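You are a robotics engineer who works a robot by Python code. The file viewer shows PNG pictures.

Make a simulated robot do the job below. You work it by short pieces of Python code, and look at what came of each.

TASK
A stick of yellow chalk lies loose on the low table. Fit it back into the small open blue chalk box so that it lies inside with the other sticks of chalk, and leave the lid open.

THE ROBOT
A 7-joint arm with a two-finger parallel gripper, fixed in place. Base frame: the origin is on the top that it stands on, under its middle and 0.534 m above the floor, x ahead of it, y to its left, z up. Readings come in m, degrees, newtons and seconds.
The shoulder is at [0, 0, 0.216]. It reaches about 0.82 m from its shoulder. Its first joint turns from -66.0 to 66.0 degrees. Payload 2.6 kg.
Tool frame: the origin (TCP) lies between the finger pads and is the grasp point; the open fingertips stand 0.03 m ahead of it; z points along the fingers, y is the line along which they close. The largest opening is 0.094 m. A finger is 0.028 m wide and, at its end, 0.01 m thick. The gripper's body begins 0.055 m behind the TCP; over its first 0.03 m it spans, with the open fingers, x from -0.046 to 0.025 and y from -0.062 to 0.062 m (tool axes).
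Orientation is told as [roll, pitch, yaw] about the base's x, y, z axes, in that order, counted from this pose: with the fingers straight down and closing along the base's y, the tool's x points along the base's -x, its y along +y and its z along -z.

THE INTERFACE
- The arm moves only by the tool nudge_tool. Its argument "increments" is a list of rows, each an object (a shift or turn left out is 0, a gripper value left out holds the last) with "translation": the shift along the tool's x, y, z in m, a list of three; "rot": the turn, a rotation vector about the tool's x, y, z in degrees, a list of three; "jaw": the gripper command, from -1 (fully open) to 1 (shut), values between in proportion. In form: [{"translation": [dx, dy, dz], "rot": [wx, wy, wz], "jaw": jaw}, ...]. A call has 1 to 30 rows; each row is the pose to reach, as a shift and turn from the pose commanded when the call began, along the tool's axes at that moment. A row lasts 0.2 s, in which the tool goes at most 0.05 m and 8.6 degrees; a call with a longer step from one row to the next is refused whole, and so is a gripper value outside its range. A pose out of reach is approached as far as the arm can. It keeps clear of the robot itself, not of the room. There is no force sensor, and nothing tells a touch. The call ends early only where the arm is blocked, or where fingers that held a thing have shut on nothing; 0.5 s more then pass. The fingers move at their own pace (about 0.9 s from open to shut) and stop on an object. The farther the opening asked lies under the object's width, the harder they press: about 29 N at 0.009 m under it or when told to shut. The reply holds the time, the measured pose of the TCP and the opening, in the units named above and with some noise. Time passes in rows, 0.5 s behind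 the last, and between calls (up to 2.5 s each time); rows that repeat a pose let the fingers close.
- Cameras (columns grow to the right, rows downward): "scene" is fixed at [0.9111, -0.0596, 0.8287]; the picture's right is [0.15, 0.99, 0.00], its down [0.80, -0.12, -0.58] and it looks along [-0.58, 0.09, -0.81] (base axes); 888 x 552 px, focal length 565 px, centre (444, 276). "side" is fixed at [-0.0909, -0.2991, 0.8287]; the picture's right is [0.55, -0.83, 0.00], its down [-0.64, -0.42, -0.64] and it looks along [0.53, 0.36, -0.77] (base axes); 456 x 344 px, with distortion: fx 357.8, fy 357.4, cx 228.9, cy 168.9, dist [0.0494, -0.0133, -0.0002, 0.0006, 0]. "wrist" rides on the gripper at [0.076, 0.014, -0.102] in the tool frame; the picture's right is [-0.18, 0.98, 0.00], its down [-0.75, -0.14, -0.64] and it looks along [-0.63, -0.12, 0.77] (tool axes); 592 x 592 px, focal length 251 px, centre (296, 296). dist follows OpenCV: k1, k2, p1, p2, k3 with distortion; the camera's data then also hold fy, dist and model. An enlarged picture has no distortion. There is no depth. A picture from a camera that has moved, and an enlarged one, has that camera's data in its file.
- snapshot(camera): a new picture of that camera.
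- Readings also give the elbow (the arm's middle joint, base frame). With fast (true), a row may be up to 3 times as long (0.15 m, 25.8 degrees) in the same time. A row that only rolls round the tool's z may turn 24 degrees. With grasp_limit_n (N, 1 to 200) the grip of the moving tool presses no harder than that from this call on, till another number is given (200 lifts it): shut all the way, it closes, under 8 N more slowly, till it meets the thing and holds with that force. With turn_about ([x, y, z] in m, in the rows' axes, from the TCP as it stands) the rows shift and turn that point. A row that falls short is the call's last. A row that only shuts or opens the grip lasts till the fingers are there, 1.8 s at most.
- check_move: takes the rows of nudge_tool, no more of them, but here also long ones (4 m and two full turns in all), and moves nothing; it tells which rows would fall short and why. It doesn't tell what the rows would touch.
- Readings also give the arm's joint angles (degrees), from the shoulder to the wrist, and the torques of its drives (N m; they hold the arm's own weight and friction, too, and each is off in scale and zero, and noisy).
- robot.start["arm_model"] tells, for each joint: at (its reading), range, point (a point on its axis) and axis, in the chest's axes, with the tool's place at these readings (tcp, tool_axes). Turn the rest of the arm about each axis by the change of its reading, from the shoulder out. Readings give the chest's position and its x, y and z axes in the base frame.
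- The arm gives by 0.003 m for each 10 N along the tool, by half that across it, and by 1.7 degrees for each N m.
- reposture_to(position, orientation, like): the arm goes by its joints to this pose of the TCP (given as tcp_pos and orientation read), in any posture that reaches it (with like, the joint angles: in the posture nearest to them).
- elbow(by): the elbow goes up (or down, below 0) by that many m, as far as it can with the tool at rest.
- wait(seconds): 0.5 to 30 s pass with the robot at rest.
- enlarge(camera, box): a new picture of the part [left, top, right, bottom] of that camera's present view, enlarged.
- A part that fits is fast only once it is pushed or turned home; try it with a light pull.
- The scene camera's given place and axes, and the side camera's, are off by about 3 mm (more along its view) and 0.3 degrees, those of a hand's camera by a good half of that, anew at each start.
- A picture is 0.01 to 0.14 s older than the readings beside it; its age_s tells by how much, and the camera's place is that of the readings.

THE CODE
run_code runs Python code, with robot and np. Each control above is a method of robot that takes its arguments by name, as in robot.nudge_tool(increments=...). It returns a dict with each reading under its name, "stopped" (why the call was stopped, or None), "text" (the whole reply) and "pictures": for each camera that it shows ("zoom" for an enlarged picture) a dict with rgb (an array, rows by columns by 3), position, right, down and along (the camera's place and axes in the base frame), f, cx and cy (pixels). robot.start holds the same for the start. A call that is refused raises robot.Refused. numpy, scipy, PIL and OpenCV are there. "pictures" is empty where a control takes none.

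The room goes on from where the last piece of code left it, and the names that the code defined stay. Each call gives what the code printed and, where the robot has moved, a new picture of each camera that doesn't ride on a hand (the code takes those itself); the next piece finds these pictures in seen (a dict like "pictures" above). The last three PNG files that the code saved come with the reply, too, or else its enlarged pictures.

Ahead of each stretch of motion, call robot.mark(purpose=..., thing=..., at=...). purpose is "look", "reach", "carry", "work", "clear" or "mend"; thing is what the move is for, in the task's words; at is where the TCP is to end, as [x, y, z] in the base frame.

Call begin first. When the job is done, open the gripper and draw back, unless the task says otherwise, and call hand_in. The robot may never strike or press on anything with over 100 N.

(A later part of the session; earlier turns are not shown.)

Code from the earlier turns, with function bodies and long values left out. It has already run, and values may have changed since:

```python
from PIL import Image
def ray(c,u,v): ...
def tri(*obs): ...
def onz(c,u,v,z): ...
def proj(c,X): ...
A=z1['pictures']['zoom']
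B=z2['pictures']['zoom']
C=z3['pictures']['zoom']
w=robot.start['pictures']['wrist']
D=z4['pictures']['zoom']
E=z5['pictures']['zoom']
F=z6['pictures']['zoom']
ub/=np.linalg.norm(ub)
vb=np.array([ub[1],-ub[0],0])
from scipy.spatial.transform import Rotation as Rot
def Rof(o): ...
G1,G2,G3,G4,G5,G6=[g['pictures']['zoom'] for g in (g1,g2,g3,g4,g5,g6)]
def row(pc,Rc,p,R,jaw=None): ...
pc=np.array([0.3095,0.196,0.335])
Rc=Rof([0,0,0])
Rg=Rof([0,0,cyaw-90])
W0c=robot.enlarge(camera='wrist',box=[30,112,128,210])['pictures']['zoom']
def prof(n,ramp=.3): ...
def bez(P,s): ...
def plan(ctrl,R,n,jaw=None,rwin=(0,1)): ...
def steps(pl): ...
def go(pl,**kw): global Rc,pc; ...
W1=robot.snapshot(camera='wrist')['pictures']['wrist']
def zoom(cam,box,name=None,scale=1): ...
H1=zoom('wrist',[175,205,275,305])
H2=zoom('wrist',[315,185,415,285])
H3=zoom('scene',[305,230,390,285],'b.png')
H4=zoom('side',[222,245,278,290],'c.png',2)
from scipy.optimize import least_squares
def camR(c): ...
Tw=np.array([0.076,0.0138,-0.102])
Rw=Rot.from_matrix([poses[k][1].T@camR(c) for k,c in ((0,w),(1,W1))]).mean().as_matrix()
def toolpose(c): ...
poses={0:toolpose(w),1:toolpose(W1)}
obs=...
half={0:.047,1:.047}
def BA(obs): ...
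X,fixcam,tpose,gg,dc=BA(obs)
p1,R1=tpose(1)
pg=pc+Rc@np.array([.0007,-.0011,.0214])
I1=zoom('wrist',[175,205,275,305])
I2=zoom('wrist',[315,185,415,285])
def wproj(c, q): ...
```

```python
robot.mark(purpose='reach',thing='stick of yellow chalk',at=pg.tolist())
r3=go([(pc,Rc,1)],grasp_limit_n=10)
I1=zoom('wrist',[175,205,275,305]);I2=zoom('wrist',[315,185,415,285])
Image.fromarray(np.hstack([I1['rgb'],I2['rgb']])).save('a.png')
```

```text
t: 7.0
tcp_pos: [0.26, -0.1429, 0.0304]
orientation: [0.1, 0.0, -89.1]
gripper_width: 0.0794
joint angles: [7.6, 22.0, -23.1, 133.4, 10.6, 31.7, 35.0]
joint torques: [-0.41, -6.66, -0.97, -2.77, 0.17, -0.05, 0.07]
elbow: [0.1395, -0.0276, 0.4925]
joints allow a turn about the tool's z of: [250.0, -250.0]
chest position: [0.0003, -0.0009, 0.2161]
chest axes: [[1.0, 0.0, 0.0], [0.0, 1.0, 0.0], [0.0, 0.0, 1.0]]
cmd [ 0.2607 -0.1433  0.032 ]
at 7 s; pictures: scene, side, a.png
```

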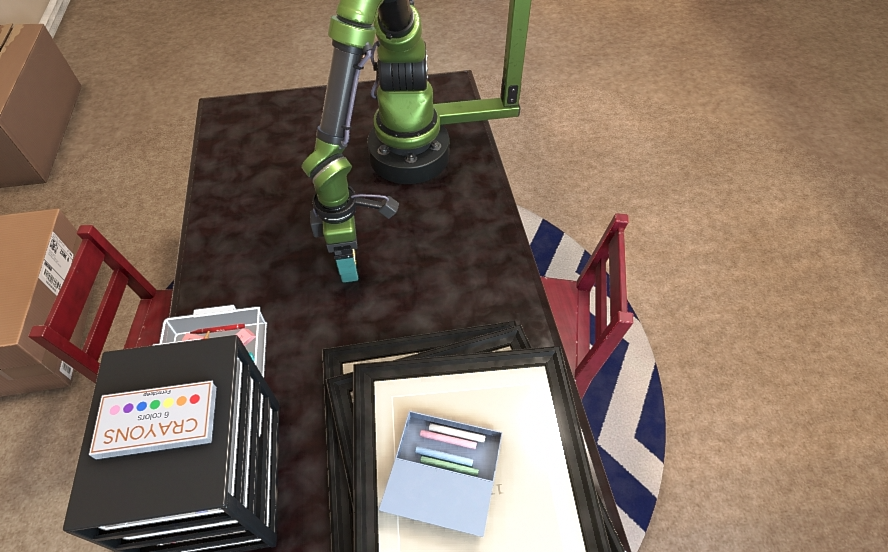

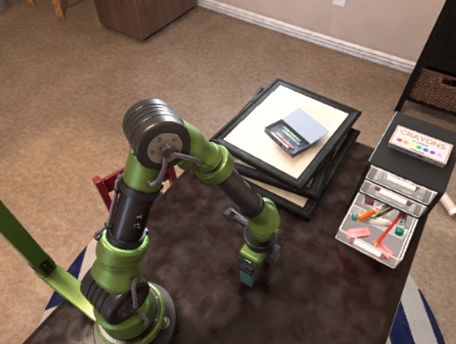

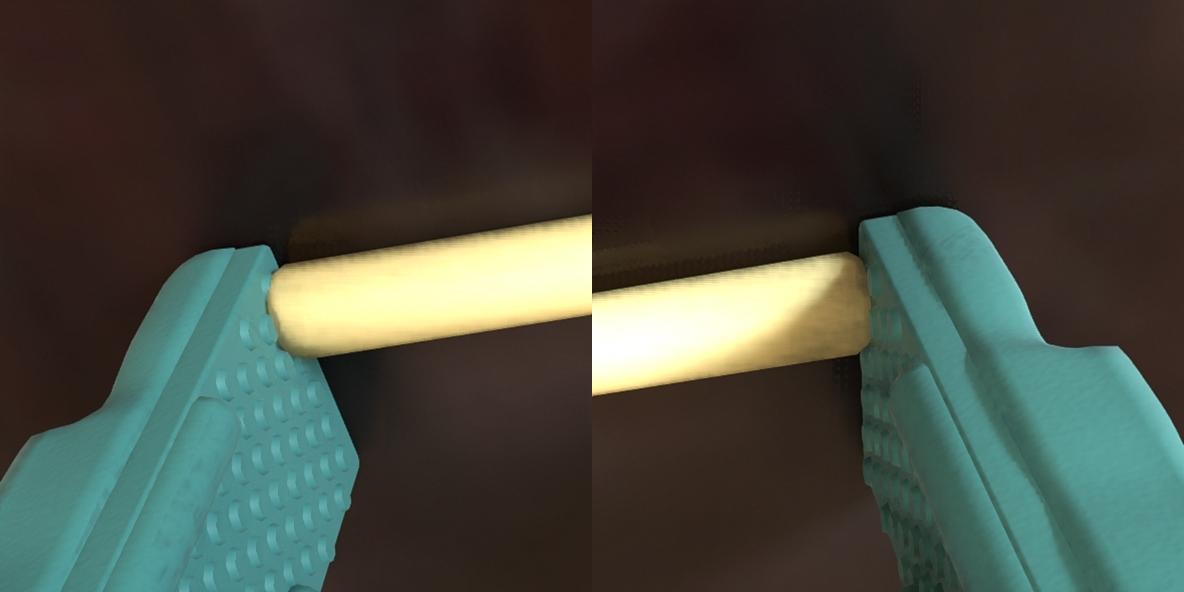

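```python
print(toolpose(I1)[0])
hold=np.array([.0083,0,.0261])
gap=(X['pink-']+X['pink+']+X['blue-']+X['blue+'])/4
ud=X['pink+']+X['blue+']-X['pink-']-X['blue-'];byaw=np.degrees(np.arctan2(ud[1],ud[0]));print(gap,byaw)
Rp=Rof([0,-33,byaw-90])
pp=gap+[0,0,.003]-Rp@hold
pre=pp+[0,0,.026]
pl=plan([pc+[0,0,.14],pre+[-.02,0,.11],pre],Rp,20,rwin=(.04,.92))
print(steps(pl))
for p,R,_ in pl:
    tips=np.array([p+R@[sx*.014,sy*.05,.03] for sx in(1,-1) for sy in(1,-1)])
    print(p,tips[:,0].max().round(3),tips[:,2].min().round(3),(p+R@Tw))
ck=robot.check_move(increments=[row(pc,Rc,*x) for x in pl])['text'];print(ck)
assert ck.startswith('every')
assert all(min((p+R@[sx*.014,sy*.05,.03])[2] for sx in(1,-1) for sy in(1,-1))>.068 for p,R,_ in pl if p[0]>.38)
robot.mark(purpose='carry',thing='stick of yellow chalk',at=pp.tolist())
r4=go(pl)
J0=zoom('wrist',[160,110,430,380],'a.png')
J3=zoom('scene',[385,403,515,490],'b.png')
J4=zoom('side',[260,105,330,162],'c.png',2)
```

```text
[ 0.2602 -0.1426  0.0322]
[ 0.6485 -0.0192  0.048 ] 67.99129622153073
(np.float64(0.03455320717534402), np.float64(5.998934950032175))
[ 0.2607 -0.1433  0.0329] 0.311 0.003 [ 0.2733 -0.0671  0.1349]
[ 0.261  -0.1432  0.0384] 0.311 0.008 [ 0.2736 -0.067   0.1404]
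[ 0.2631 -0.1425  0.0513] 0.313 0.021 [ 0.2757 -0.0662  0.1533]
[ 0.2709 -0.1397  0.0711] 0.322 0.04 [ 0.2773 -0.0604  0.1713]
[ 0.2879 -0.1338  0.0939] 0.341 0.061 [ 0.2856 -0.0509  0.1913]
[ 0.3129 -0.1251  0.1147] 0.367 0.081 [ 0.3003 -0.0391  0.2085]
[ 0.3416 -0.1151  0.1311] 0.397 0.096 [ 0.3184 -0.027   0.2209]
[ 0.3719 -0.1046  0.1437] 0.427 0.108 [ 0.3382 -0.0155  0.2291]
[ 0.4033 -0.0938  0.1532] 0.459 0.117 [ 0.359  -0.0049  0.2339]
[ 0.4354 -0.0828  0.1601] 0.49 0.123 [0.3807 0.0047 0.2358]
[ 0.4678 -0.0717  0.1644] 0.522 0.127 [0.4031 0.0133 0.2349]
[ 0.5005 -0.0606  0.1661] 0.554 0.129 [0.4262 0.0207 0.2313]
[ 0.5332 -0.0496  0.165 ] 0.585 0.129 [0.4499 0.0269 0.2247]
[ 0.5657 -0.0389  0.1602] 0.615 0.125 [0.474  0.0319 0.2145]
[ 0.5965 -0.029   0.1508] 0.644 0.117 [0.4973 0.0353 0.1998]
[ 0.6207 -0.0216  0.1368] 0.666 0.104 [0.5156 0.0364 0.1813]
[ 0.6348 -0.0178  0.1213] 0.68 0.089 [0.5294 0.0397 0.1654]
[ 0.6402 -0.0166  0.1096] 0.685 0.077 [0.5348 0.0409 0.1537]
[ 0.6416 -0.0165  0.1043] 0.686 0.071 [0.5362 0.041  0.1484]
[ 0.6417 -0.0165  0.1034] 0.687 0.071 [0.5363 0.041  0.1476]
every row is in reach
t: 11.5
tcp_pos: [0.6409, -0.0155, 0.1028]
orientation: [0.0, -33.1, -22.1]
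gripper_width: 0.0793
joint angles: [-9.5, 50.5, -12.2, 68.6, -18.5, 36.9, 23.2]
joint torques: [-0.34, -13.23, -1.07, -4.92, 0.03, -0.61, 0.05]
elbow: [0.2554, 0.0359, 0.3926]
joints allow a turn about the tool's z of: [200.0, -220.0]
chest position: [0.0003, -0.0009, 0.2161]
chest axes: [[1.0, 0.0, 0.0], [0.0, 1.0, 0.0], [0.0, 0.0, 1.0]]
cmd [ 0.6417 -0.0165  0.1034]
at 11 s; pictures: scene, side, a.png, b.png, c.png
```

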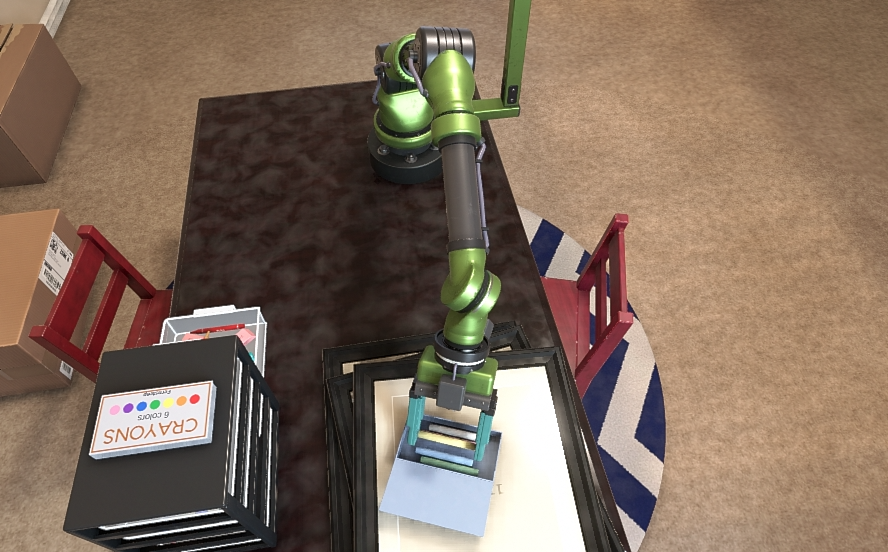

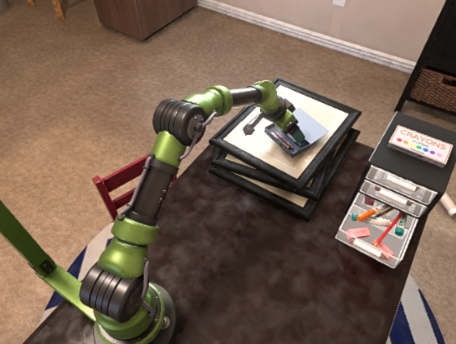

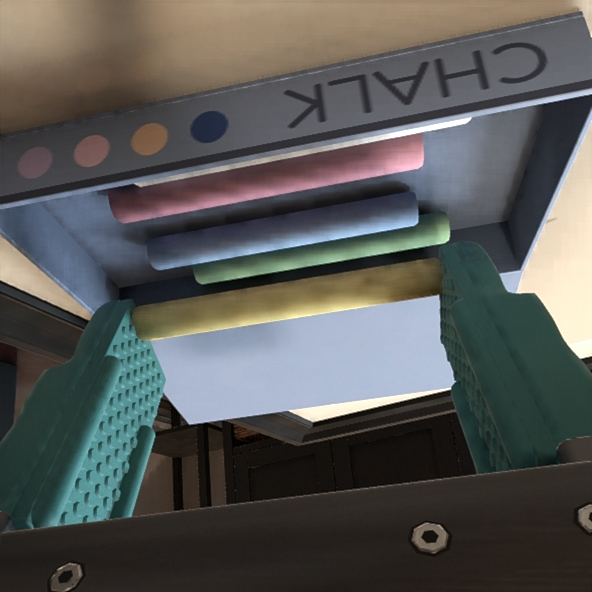

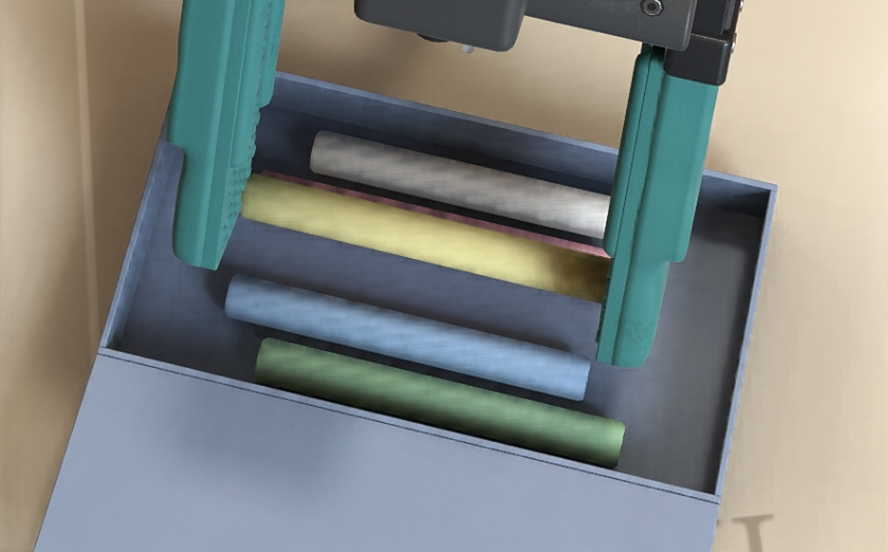

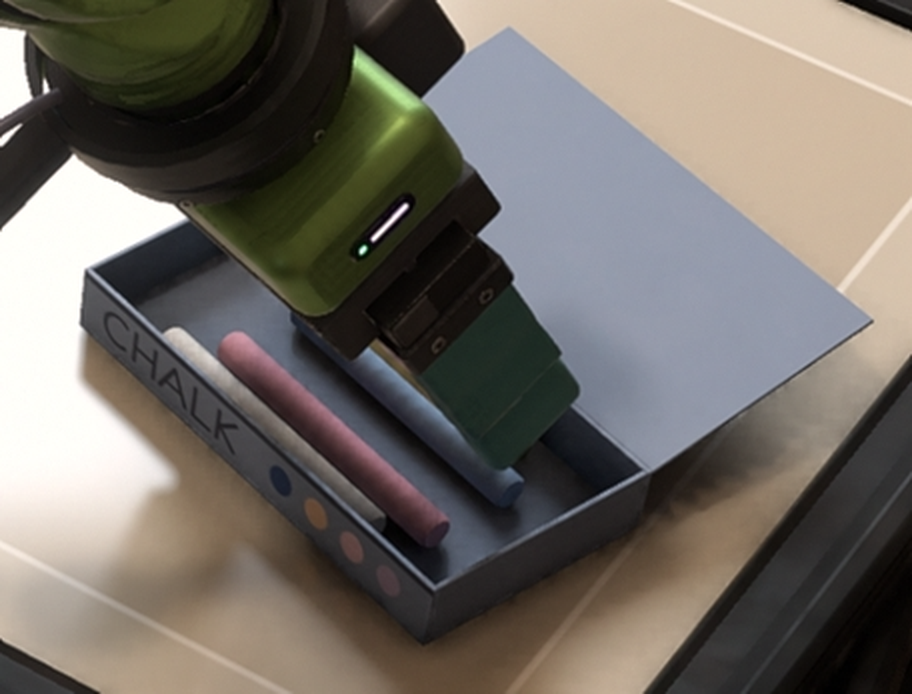

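```python
J1=zoom('wrist',[180,185,290,295]);J2=zoom('wrist',[310,160,420,270])
Image.fromarray(np.hstack([J1['rgb'],J2['rgb']])).save('a.png')
```

```text
at 11 s; pictures: a.png
```

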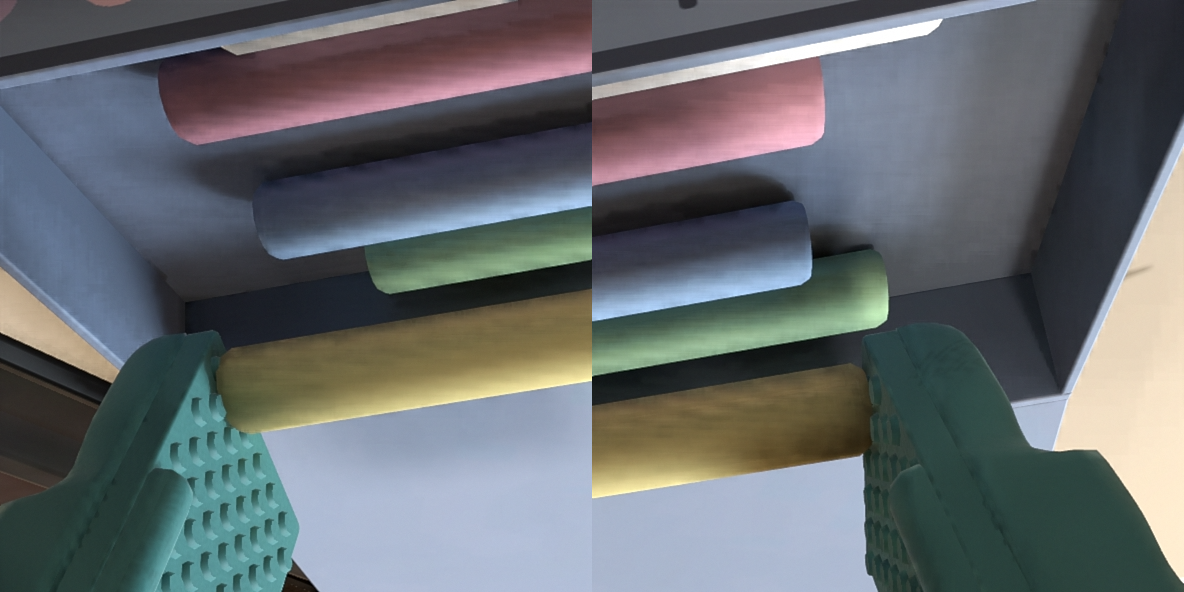

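```python
poses[2]=toolpose(J1);half[2]=.0396
obs2=obs+[('wrist',J1,2,('c',1,-1),218,332,2),('wrist',J1,2,('c',-1,-1),299,527,2),('wrist',J2,2,('c',1,1),271,335,2),('wrist',J2,2,('c',-1,1),274,569,2),
('scene',J3,2,('c',-1,-1),217,270,2),('scene',J3,2,('c',-1,1),597,360,2),
('side',J4,2,('s',1,-1),438/2,345/2,1.5),('side',J4,2,('s',-1,-1),487/2,297/2,1.5),
('wrist',J1,2,'pink-',172,98,2),('wrist',J1,2,'blue-',263,219,2),('wrist',J2,2,'pink+',229,98,2),('wrist',J2,2,'blue+',216,242,2),
('wrist',J1,2,'Y-',227,391,2),('wrist',J2,2,'Y+',275,409,2),('scene',J3,2,'Y-',245,194,2),('scene',J3,2,'Y+',609,281,2)]
X,fixcam,tpose,gg,dc=BA(obs2)
p2,R2=tpose(2);print(p2,pc)
gap=(X['pink-']+X['pink+']+X['blue-']+X['blue+'])/4
Bx=np.array([ub,vb,[0,0,1]])
for n in X:print(n,Bx@(X[n]-gap))
print([R2.T@(X[n]-p2) for n in('Y-','Y+')])
for sy in(-1,1):print('apex',Bx@(p2+R2@[.014,sy*.04,.0298]-gap))
Y=(X['Y-']+X['Y+'])/2
for h in(.001,.002,.003,.004):
  for dv in(-.0005,0):
    p=p2+gap+[0,0,h]+dv*vb-Y
    cl={}
    for n in('pink-','pink+','blue-','blue+'):
        q=R2.T@(X[n]-p);cl[n]=round(1000*(np.hypot(max(abs(q[0])-.014,0),max(q[2]-.03,0))-.0049),1)
    print(h,dv,{k:float(v) for k,v in cl.items()})
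```

```text
cost 26.446971898290524 max 2.648019042879355
[[ 0.0005  0.0003  0.0036  0.0001 -0.0013  0.0029]
 [ 0.      0.0006  0.0006  0.0007 -0.0026  0.0003]
 [ 0.0023 -0.0011  0.0009  0.0023  0.0012 -0.0059]]
[[-0.0003  0.0002  0.      0.0017  0.001  -0.0013]
 [ 0.0002  0.      0.0003 -0.0003 -0.001  -0.0001]
 [ 0.0001 -0.0002 -0.0002 -0.0002 -0.0001  0.001 ]]
[ 0.0139  0.0475  0.0299  0.0075  0.0632 -0.0485]
[ 0.6414 -0.0148  0.104 ] [ 0.6417 -0.0165  0.1034]
Y+ [ 0.0409 -0.0001  0.0294]
Y- [-0.0392 -0.0006  0.0292]
blue+ [0.04   0.0118 0.0001]
blue- [-0.04    0.012  -0.0004]
f+ [ 0.0719 -0.035   0.0136]
f- [-0.0624 -0.035   0.0126]
l+ [0.0723 0.1056 0.0259]
l- [-0.0622  0.1059  0.0255]
pink+ [ 0.04   -0.0118  0.0005]
pink- [-0.04   -0.012  -0.0002]
yf [-0.2368 -0.2794 -0.0433]
yn [-0.2678 -0.3531 -0.0433]
[array([ 0.0083, -0.0402,  0.0264]), array([0.0077, 0.0398, 0.0263])]
apex [-0.0389 -0.0035  0.0233]
apex [ 0.0411 -0.0035  0.0231]
0.001 -0.0005 {'pink-': -0.6, 'pink+': -1.2, 'blue-': -0.4, 'blue+': -1.1}
0.001 0 {'pink-': -0.1, 'pink+': -0.8, 'blue-': -0.7, 'blue+': -1.4}
0.002 -0.0005 {'pink-': -0.0, 'pink+': -0.7, 'blue-': 0.4, 'blue+': -0.3}
0.002 0 {'pink-': 0.4, 'pink+': -0.2, 'blue-': 0.2, 'blue+': -0.6}
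0.003 -0.0005 {'pink-': 0.5, 'pink+': -0.1, 'blue-': 1.3, 'blue+': 0.5}
0.003 0 {'pink-': 0.9, 'pink+': 0.3, 'blue-': 1.0, 'blue+': 0.3}
0.004 -0.0005 {'pink-': 1.1, 'pink+': 0.4, 'blue-': 2.1, 'blue+': 1.4}
0.004 0 {'pink-': 1.5, 'pink+': 0.9, 'blue-': 1.8, 'blue+': 1.1}
at 11 s; pictures: none, as the robot has not moved
```

```python
pp=pc+gap+[0,0,.0037]-Y
robot.mark(purpose='carry',thing='stick of yellow chalk',at=pp.tolist())
r5=go(plan([pp],Rp,5))
K1=zoom('wrist',[180,185,290,295]);K2=zoom('wrist',[310,160,420,270])
Image.fromarray(np.hstack([K1['rgb'],K2['rgb']])).save('a.png')
K3=zoom('scene',[385,403,515,490],'b.png')
K4=zoom('side',[260,105,330,162],'c.png',2)
print(toolpose(K1)[0]-poses[2][0])
```

```text
t: 12.7
tcp_pos: [0.6421, -0.0171, 0.0774]
orientation: [0.0, -33.1, -22.1]
gripper_width: 0.0793
joint angles: [-9.6, 52.8, -12.4, 69.6, -17.7, 33.2, 25.2]
joint torques: [-0.36, -13.24, -1.54, -5.45, -0.03, -0.58, 0.12]
elbow: [0.2628, 0.0349, 0.3816]
joints allow a turn about the tool's z of: [200.0, -220.0]
chest position: [0.0003, -0.0009, 0.2161]
chest axes: [[1.0, 0.0, 0.0], [0.0, 1.0, 0.0], [0.0, 0.0, 1.0]]
cmd [ 0.6418 -0.0174  0.0778]
[ 0.0002 -0.002  -0.0275]
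at 13 s; pictures: scene, side, a.png, b.png, c.png
```

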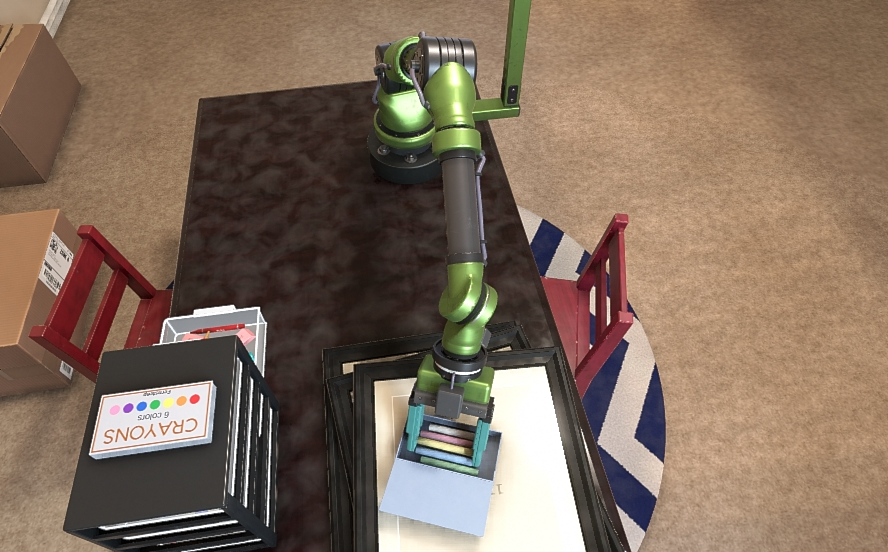

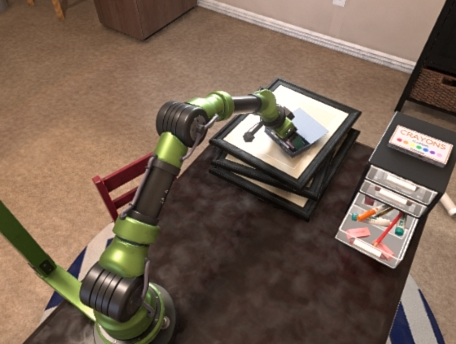

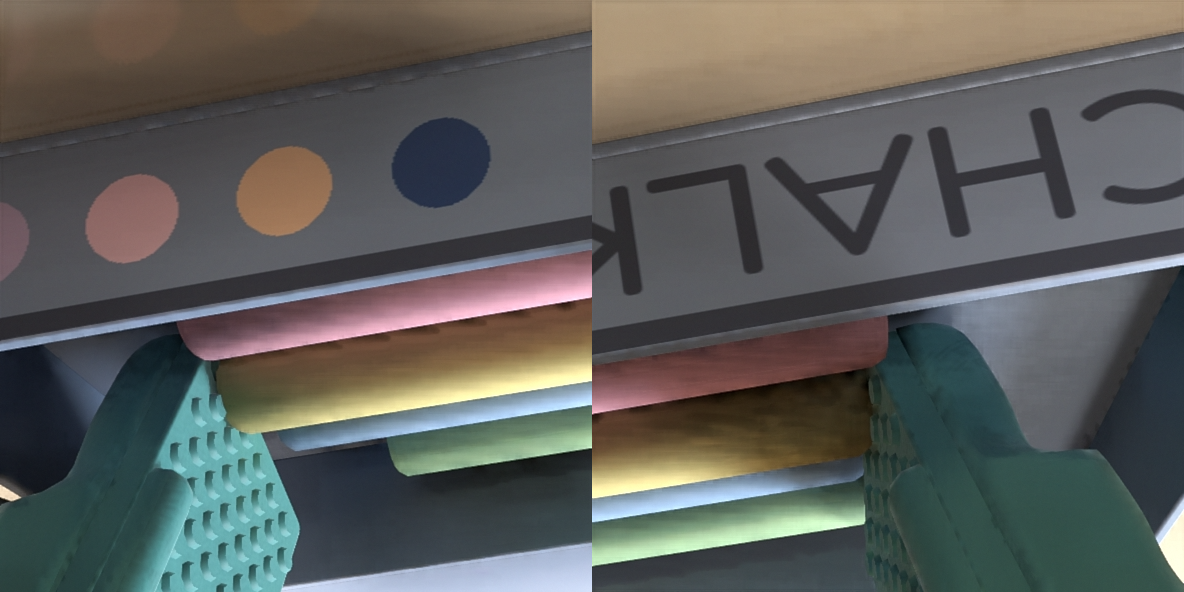

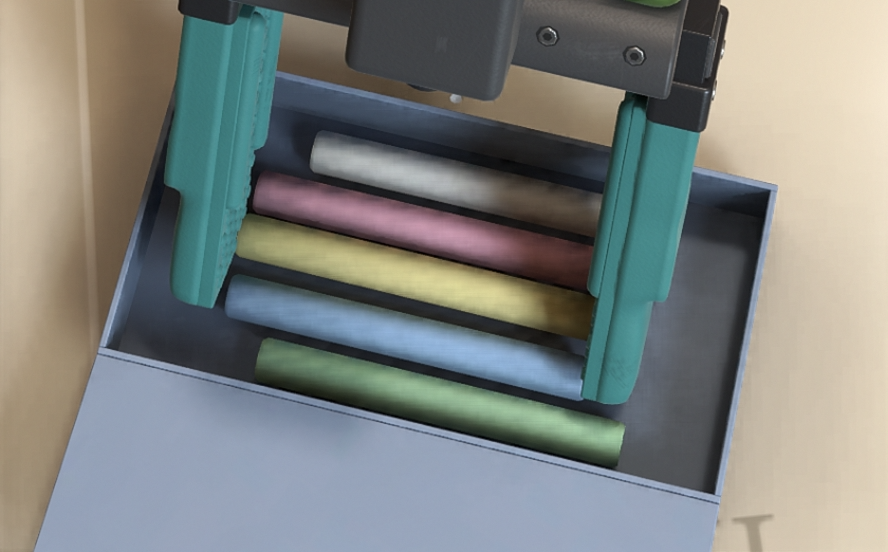

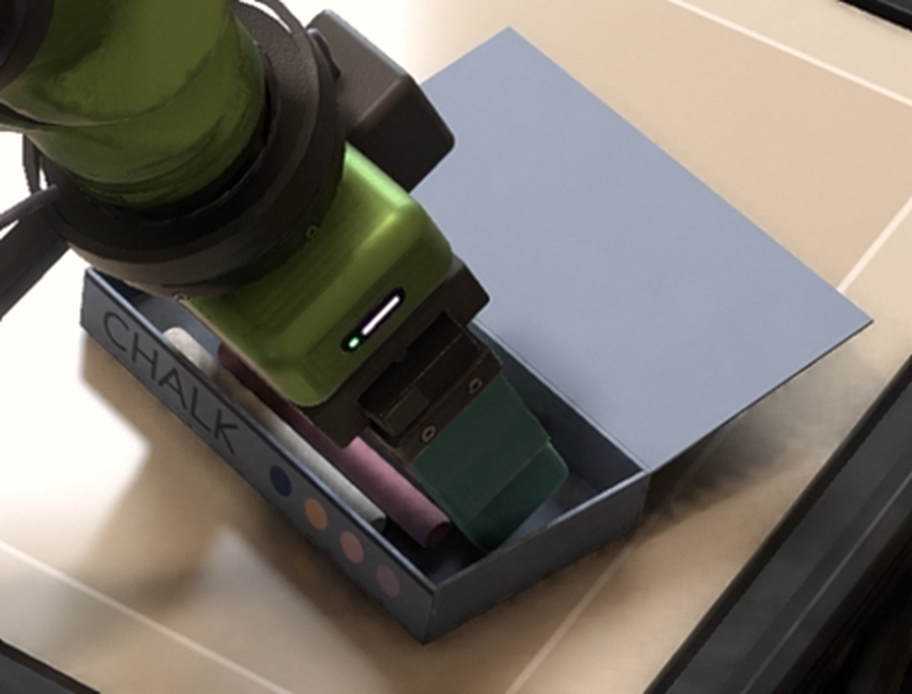

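```python
end=pc+[0,0,.12]-vb*.06
robot.mark(purpose='clear',thing='stick of yellow chalk',at=end.tolist())
r6=go([(pc,Rc,-.86)])
assert r6['gripper_width']>.084
pl=plan([pc+[0,0,.06],end],Rp,7)
pl=[(p,R,-1 if p[2]>pc[2]+.045 else -.86) for p,R,_ in pl]
print(steps(pl))
r7=go(pl)
L3=zoom('scene',[385,403,515,490],'b.png')
L4=zoom('side',[255,95,335,170],'c.png',2)
L5=zoom('scene',[370,395,520,545],'a.png')
```

```text
t: 13.5
tcp_pos: [0.6422, -0.0171, 0.0775]
orientation: [0.0, -33.1, -22.1]
gripper_width: 0.0874
joint angles: [-9.6, 52.8, -12.4, 69.6, -17.7, 33.2, 25.2]
joint torques: [-0.5, -13.46, -1.46, -4.96, -0.02, -0.49, 0.11]
elbow: [0.2628, 0.0349, 0.3816]
joints allow a turn about the tool's z of: [200.0, -220.0]
chest position: [0.0003, -0.0009, 0.2161]
chest axes: [[1.0, 0.0, 0.0], [0.0, 1.0, 0.0], [0.0, 0.0, 1.0]]
cmd [ 0.6418 -0.0174  0.0778]
(np.float64(0.028085479490400567), np.float64(1.9389662778928642e-17))
t: 15.2
tcp_pos: [0.5849, 0.0052, 0.1982]
orientation: [-0.1, -33.2, -22.0]
gripper_width: 0.0939
joint angles: [-15.6, 33.2, -14.9, 80.8, -21.9, 43.5, 22.7]
joint torques: [-0.36, -10.86, -1.62, -5.67, -0.18, -0.4, 0.12]
elbow: [0.1879, 0.0469, 0.4616]
joints allow a turn about the tool's z of: [210.0, -210.0]
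chest position: [0.0003, -0.0009, 0.2161]
chest axes: [[1.0, 0.0, 0.0], [0.0, 1.0, 0.0], [0.0, 0.0, 1.0]]
cmd [0.5861 0.0051 0.1978]
at 15 s; pictures: scene, side, b.png, c.png, a.png
```

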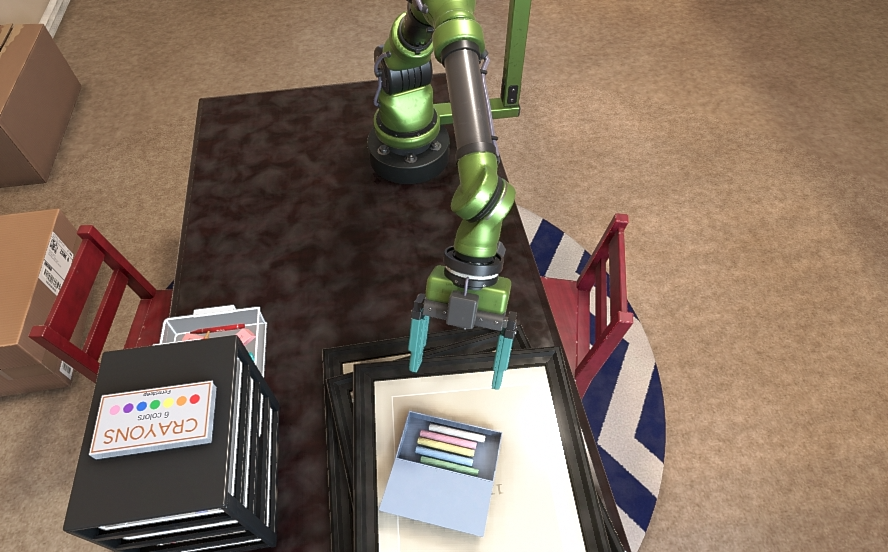

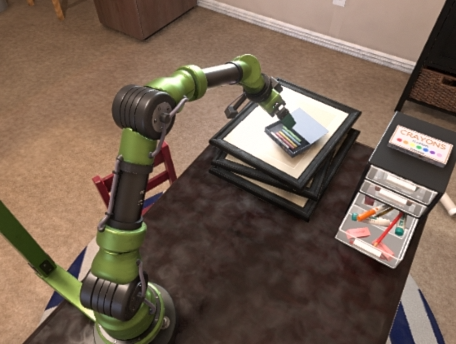

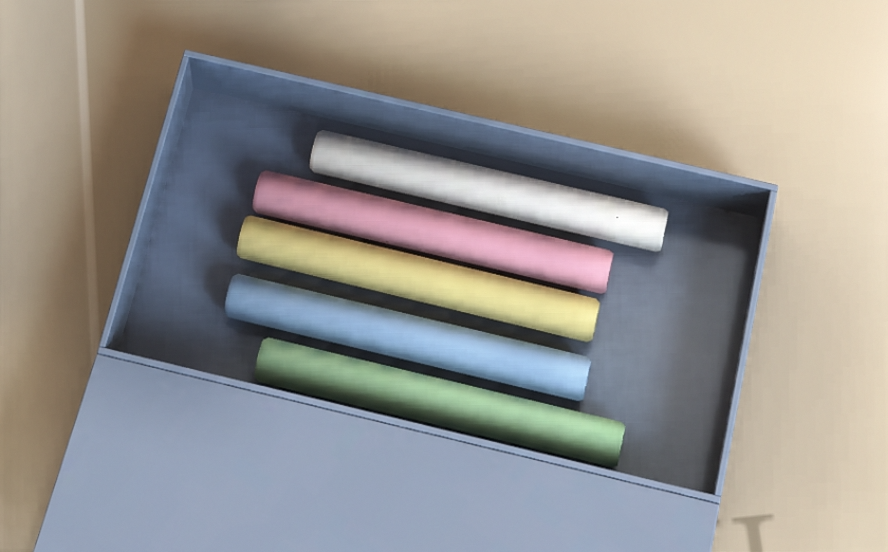

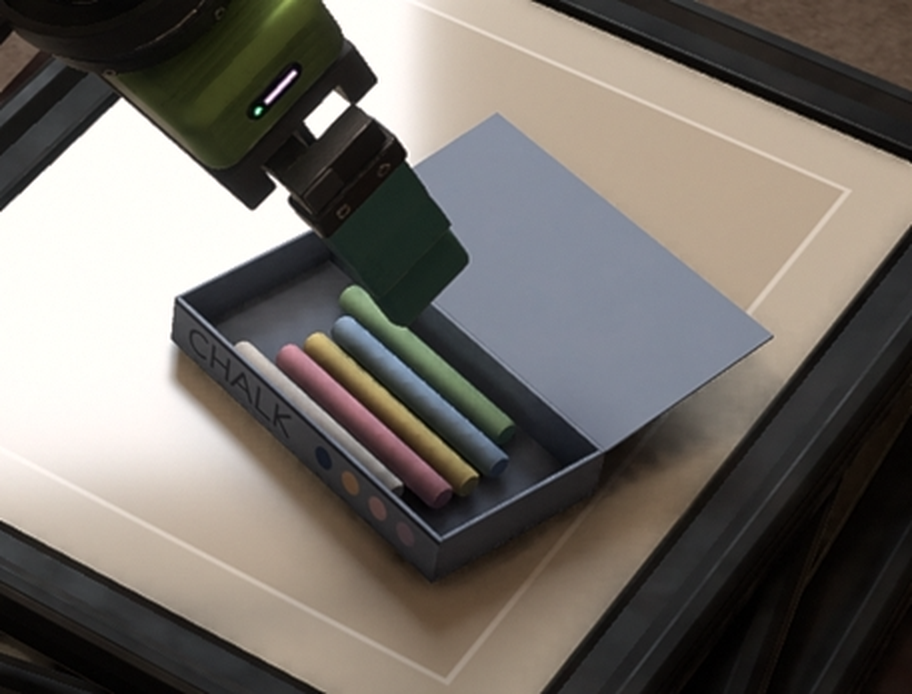

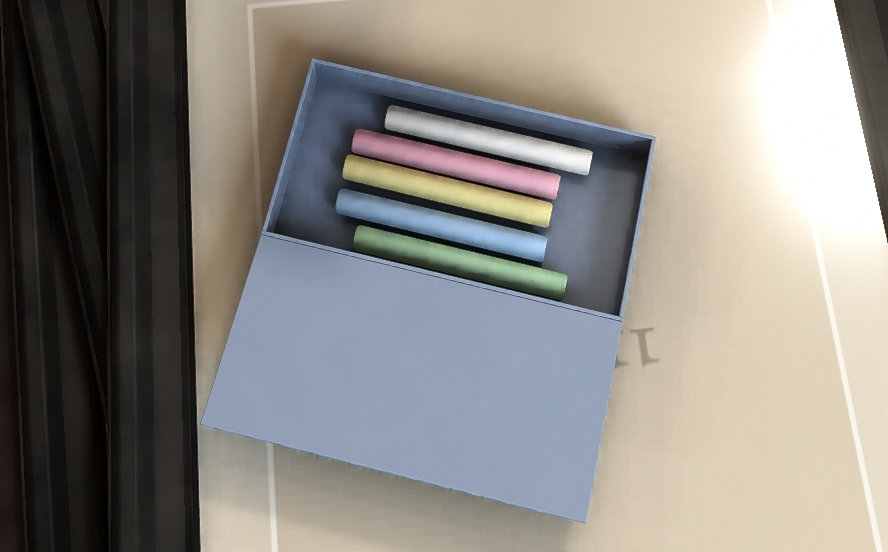

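Request:
hand_in()

```text
Handed in.
```

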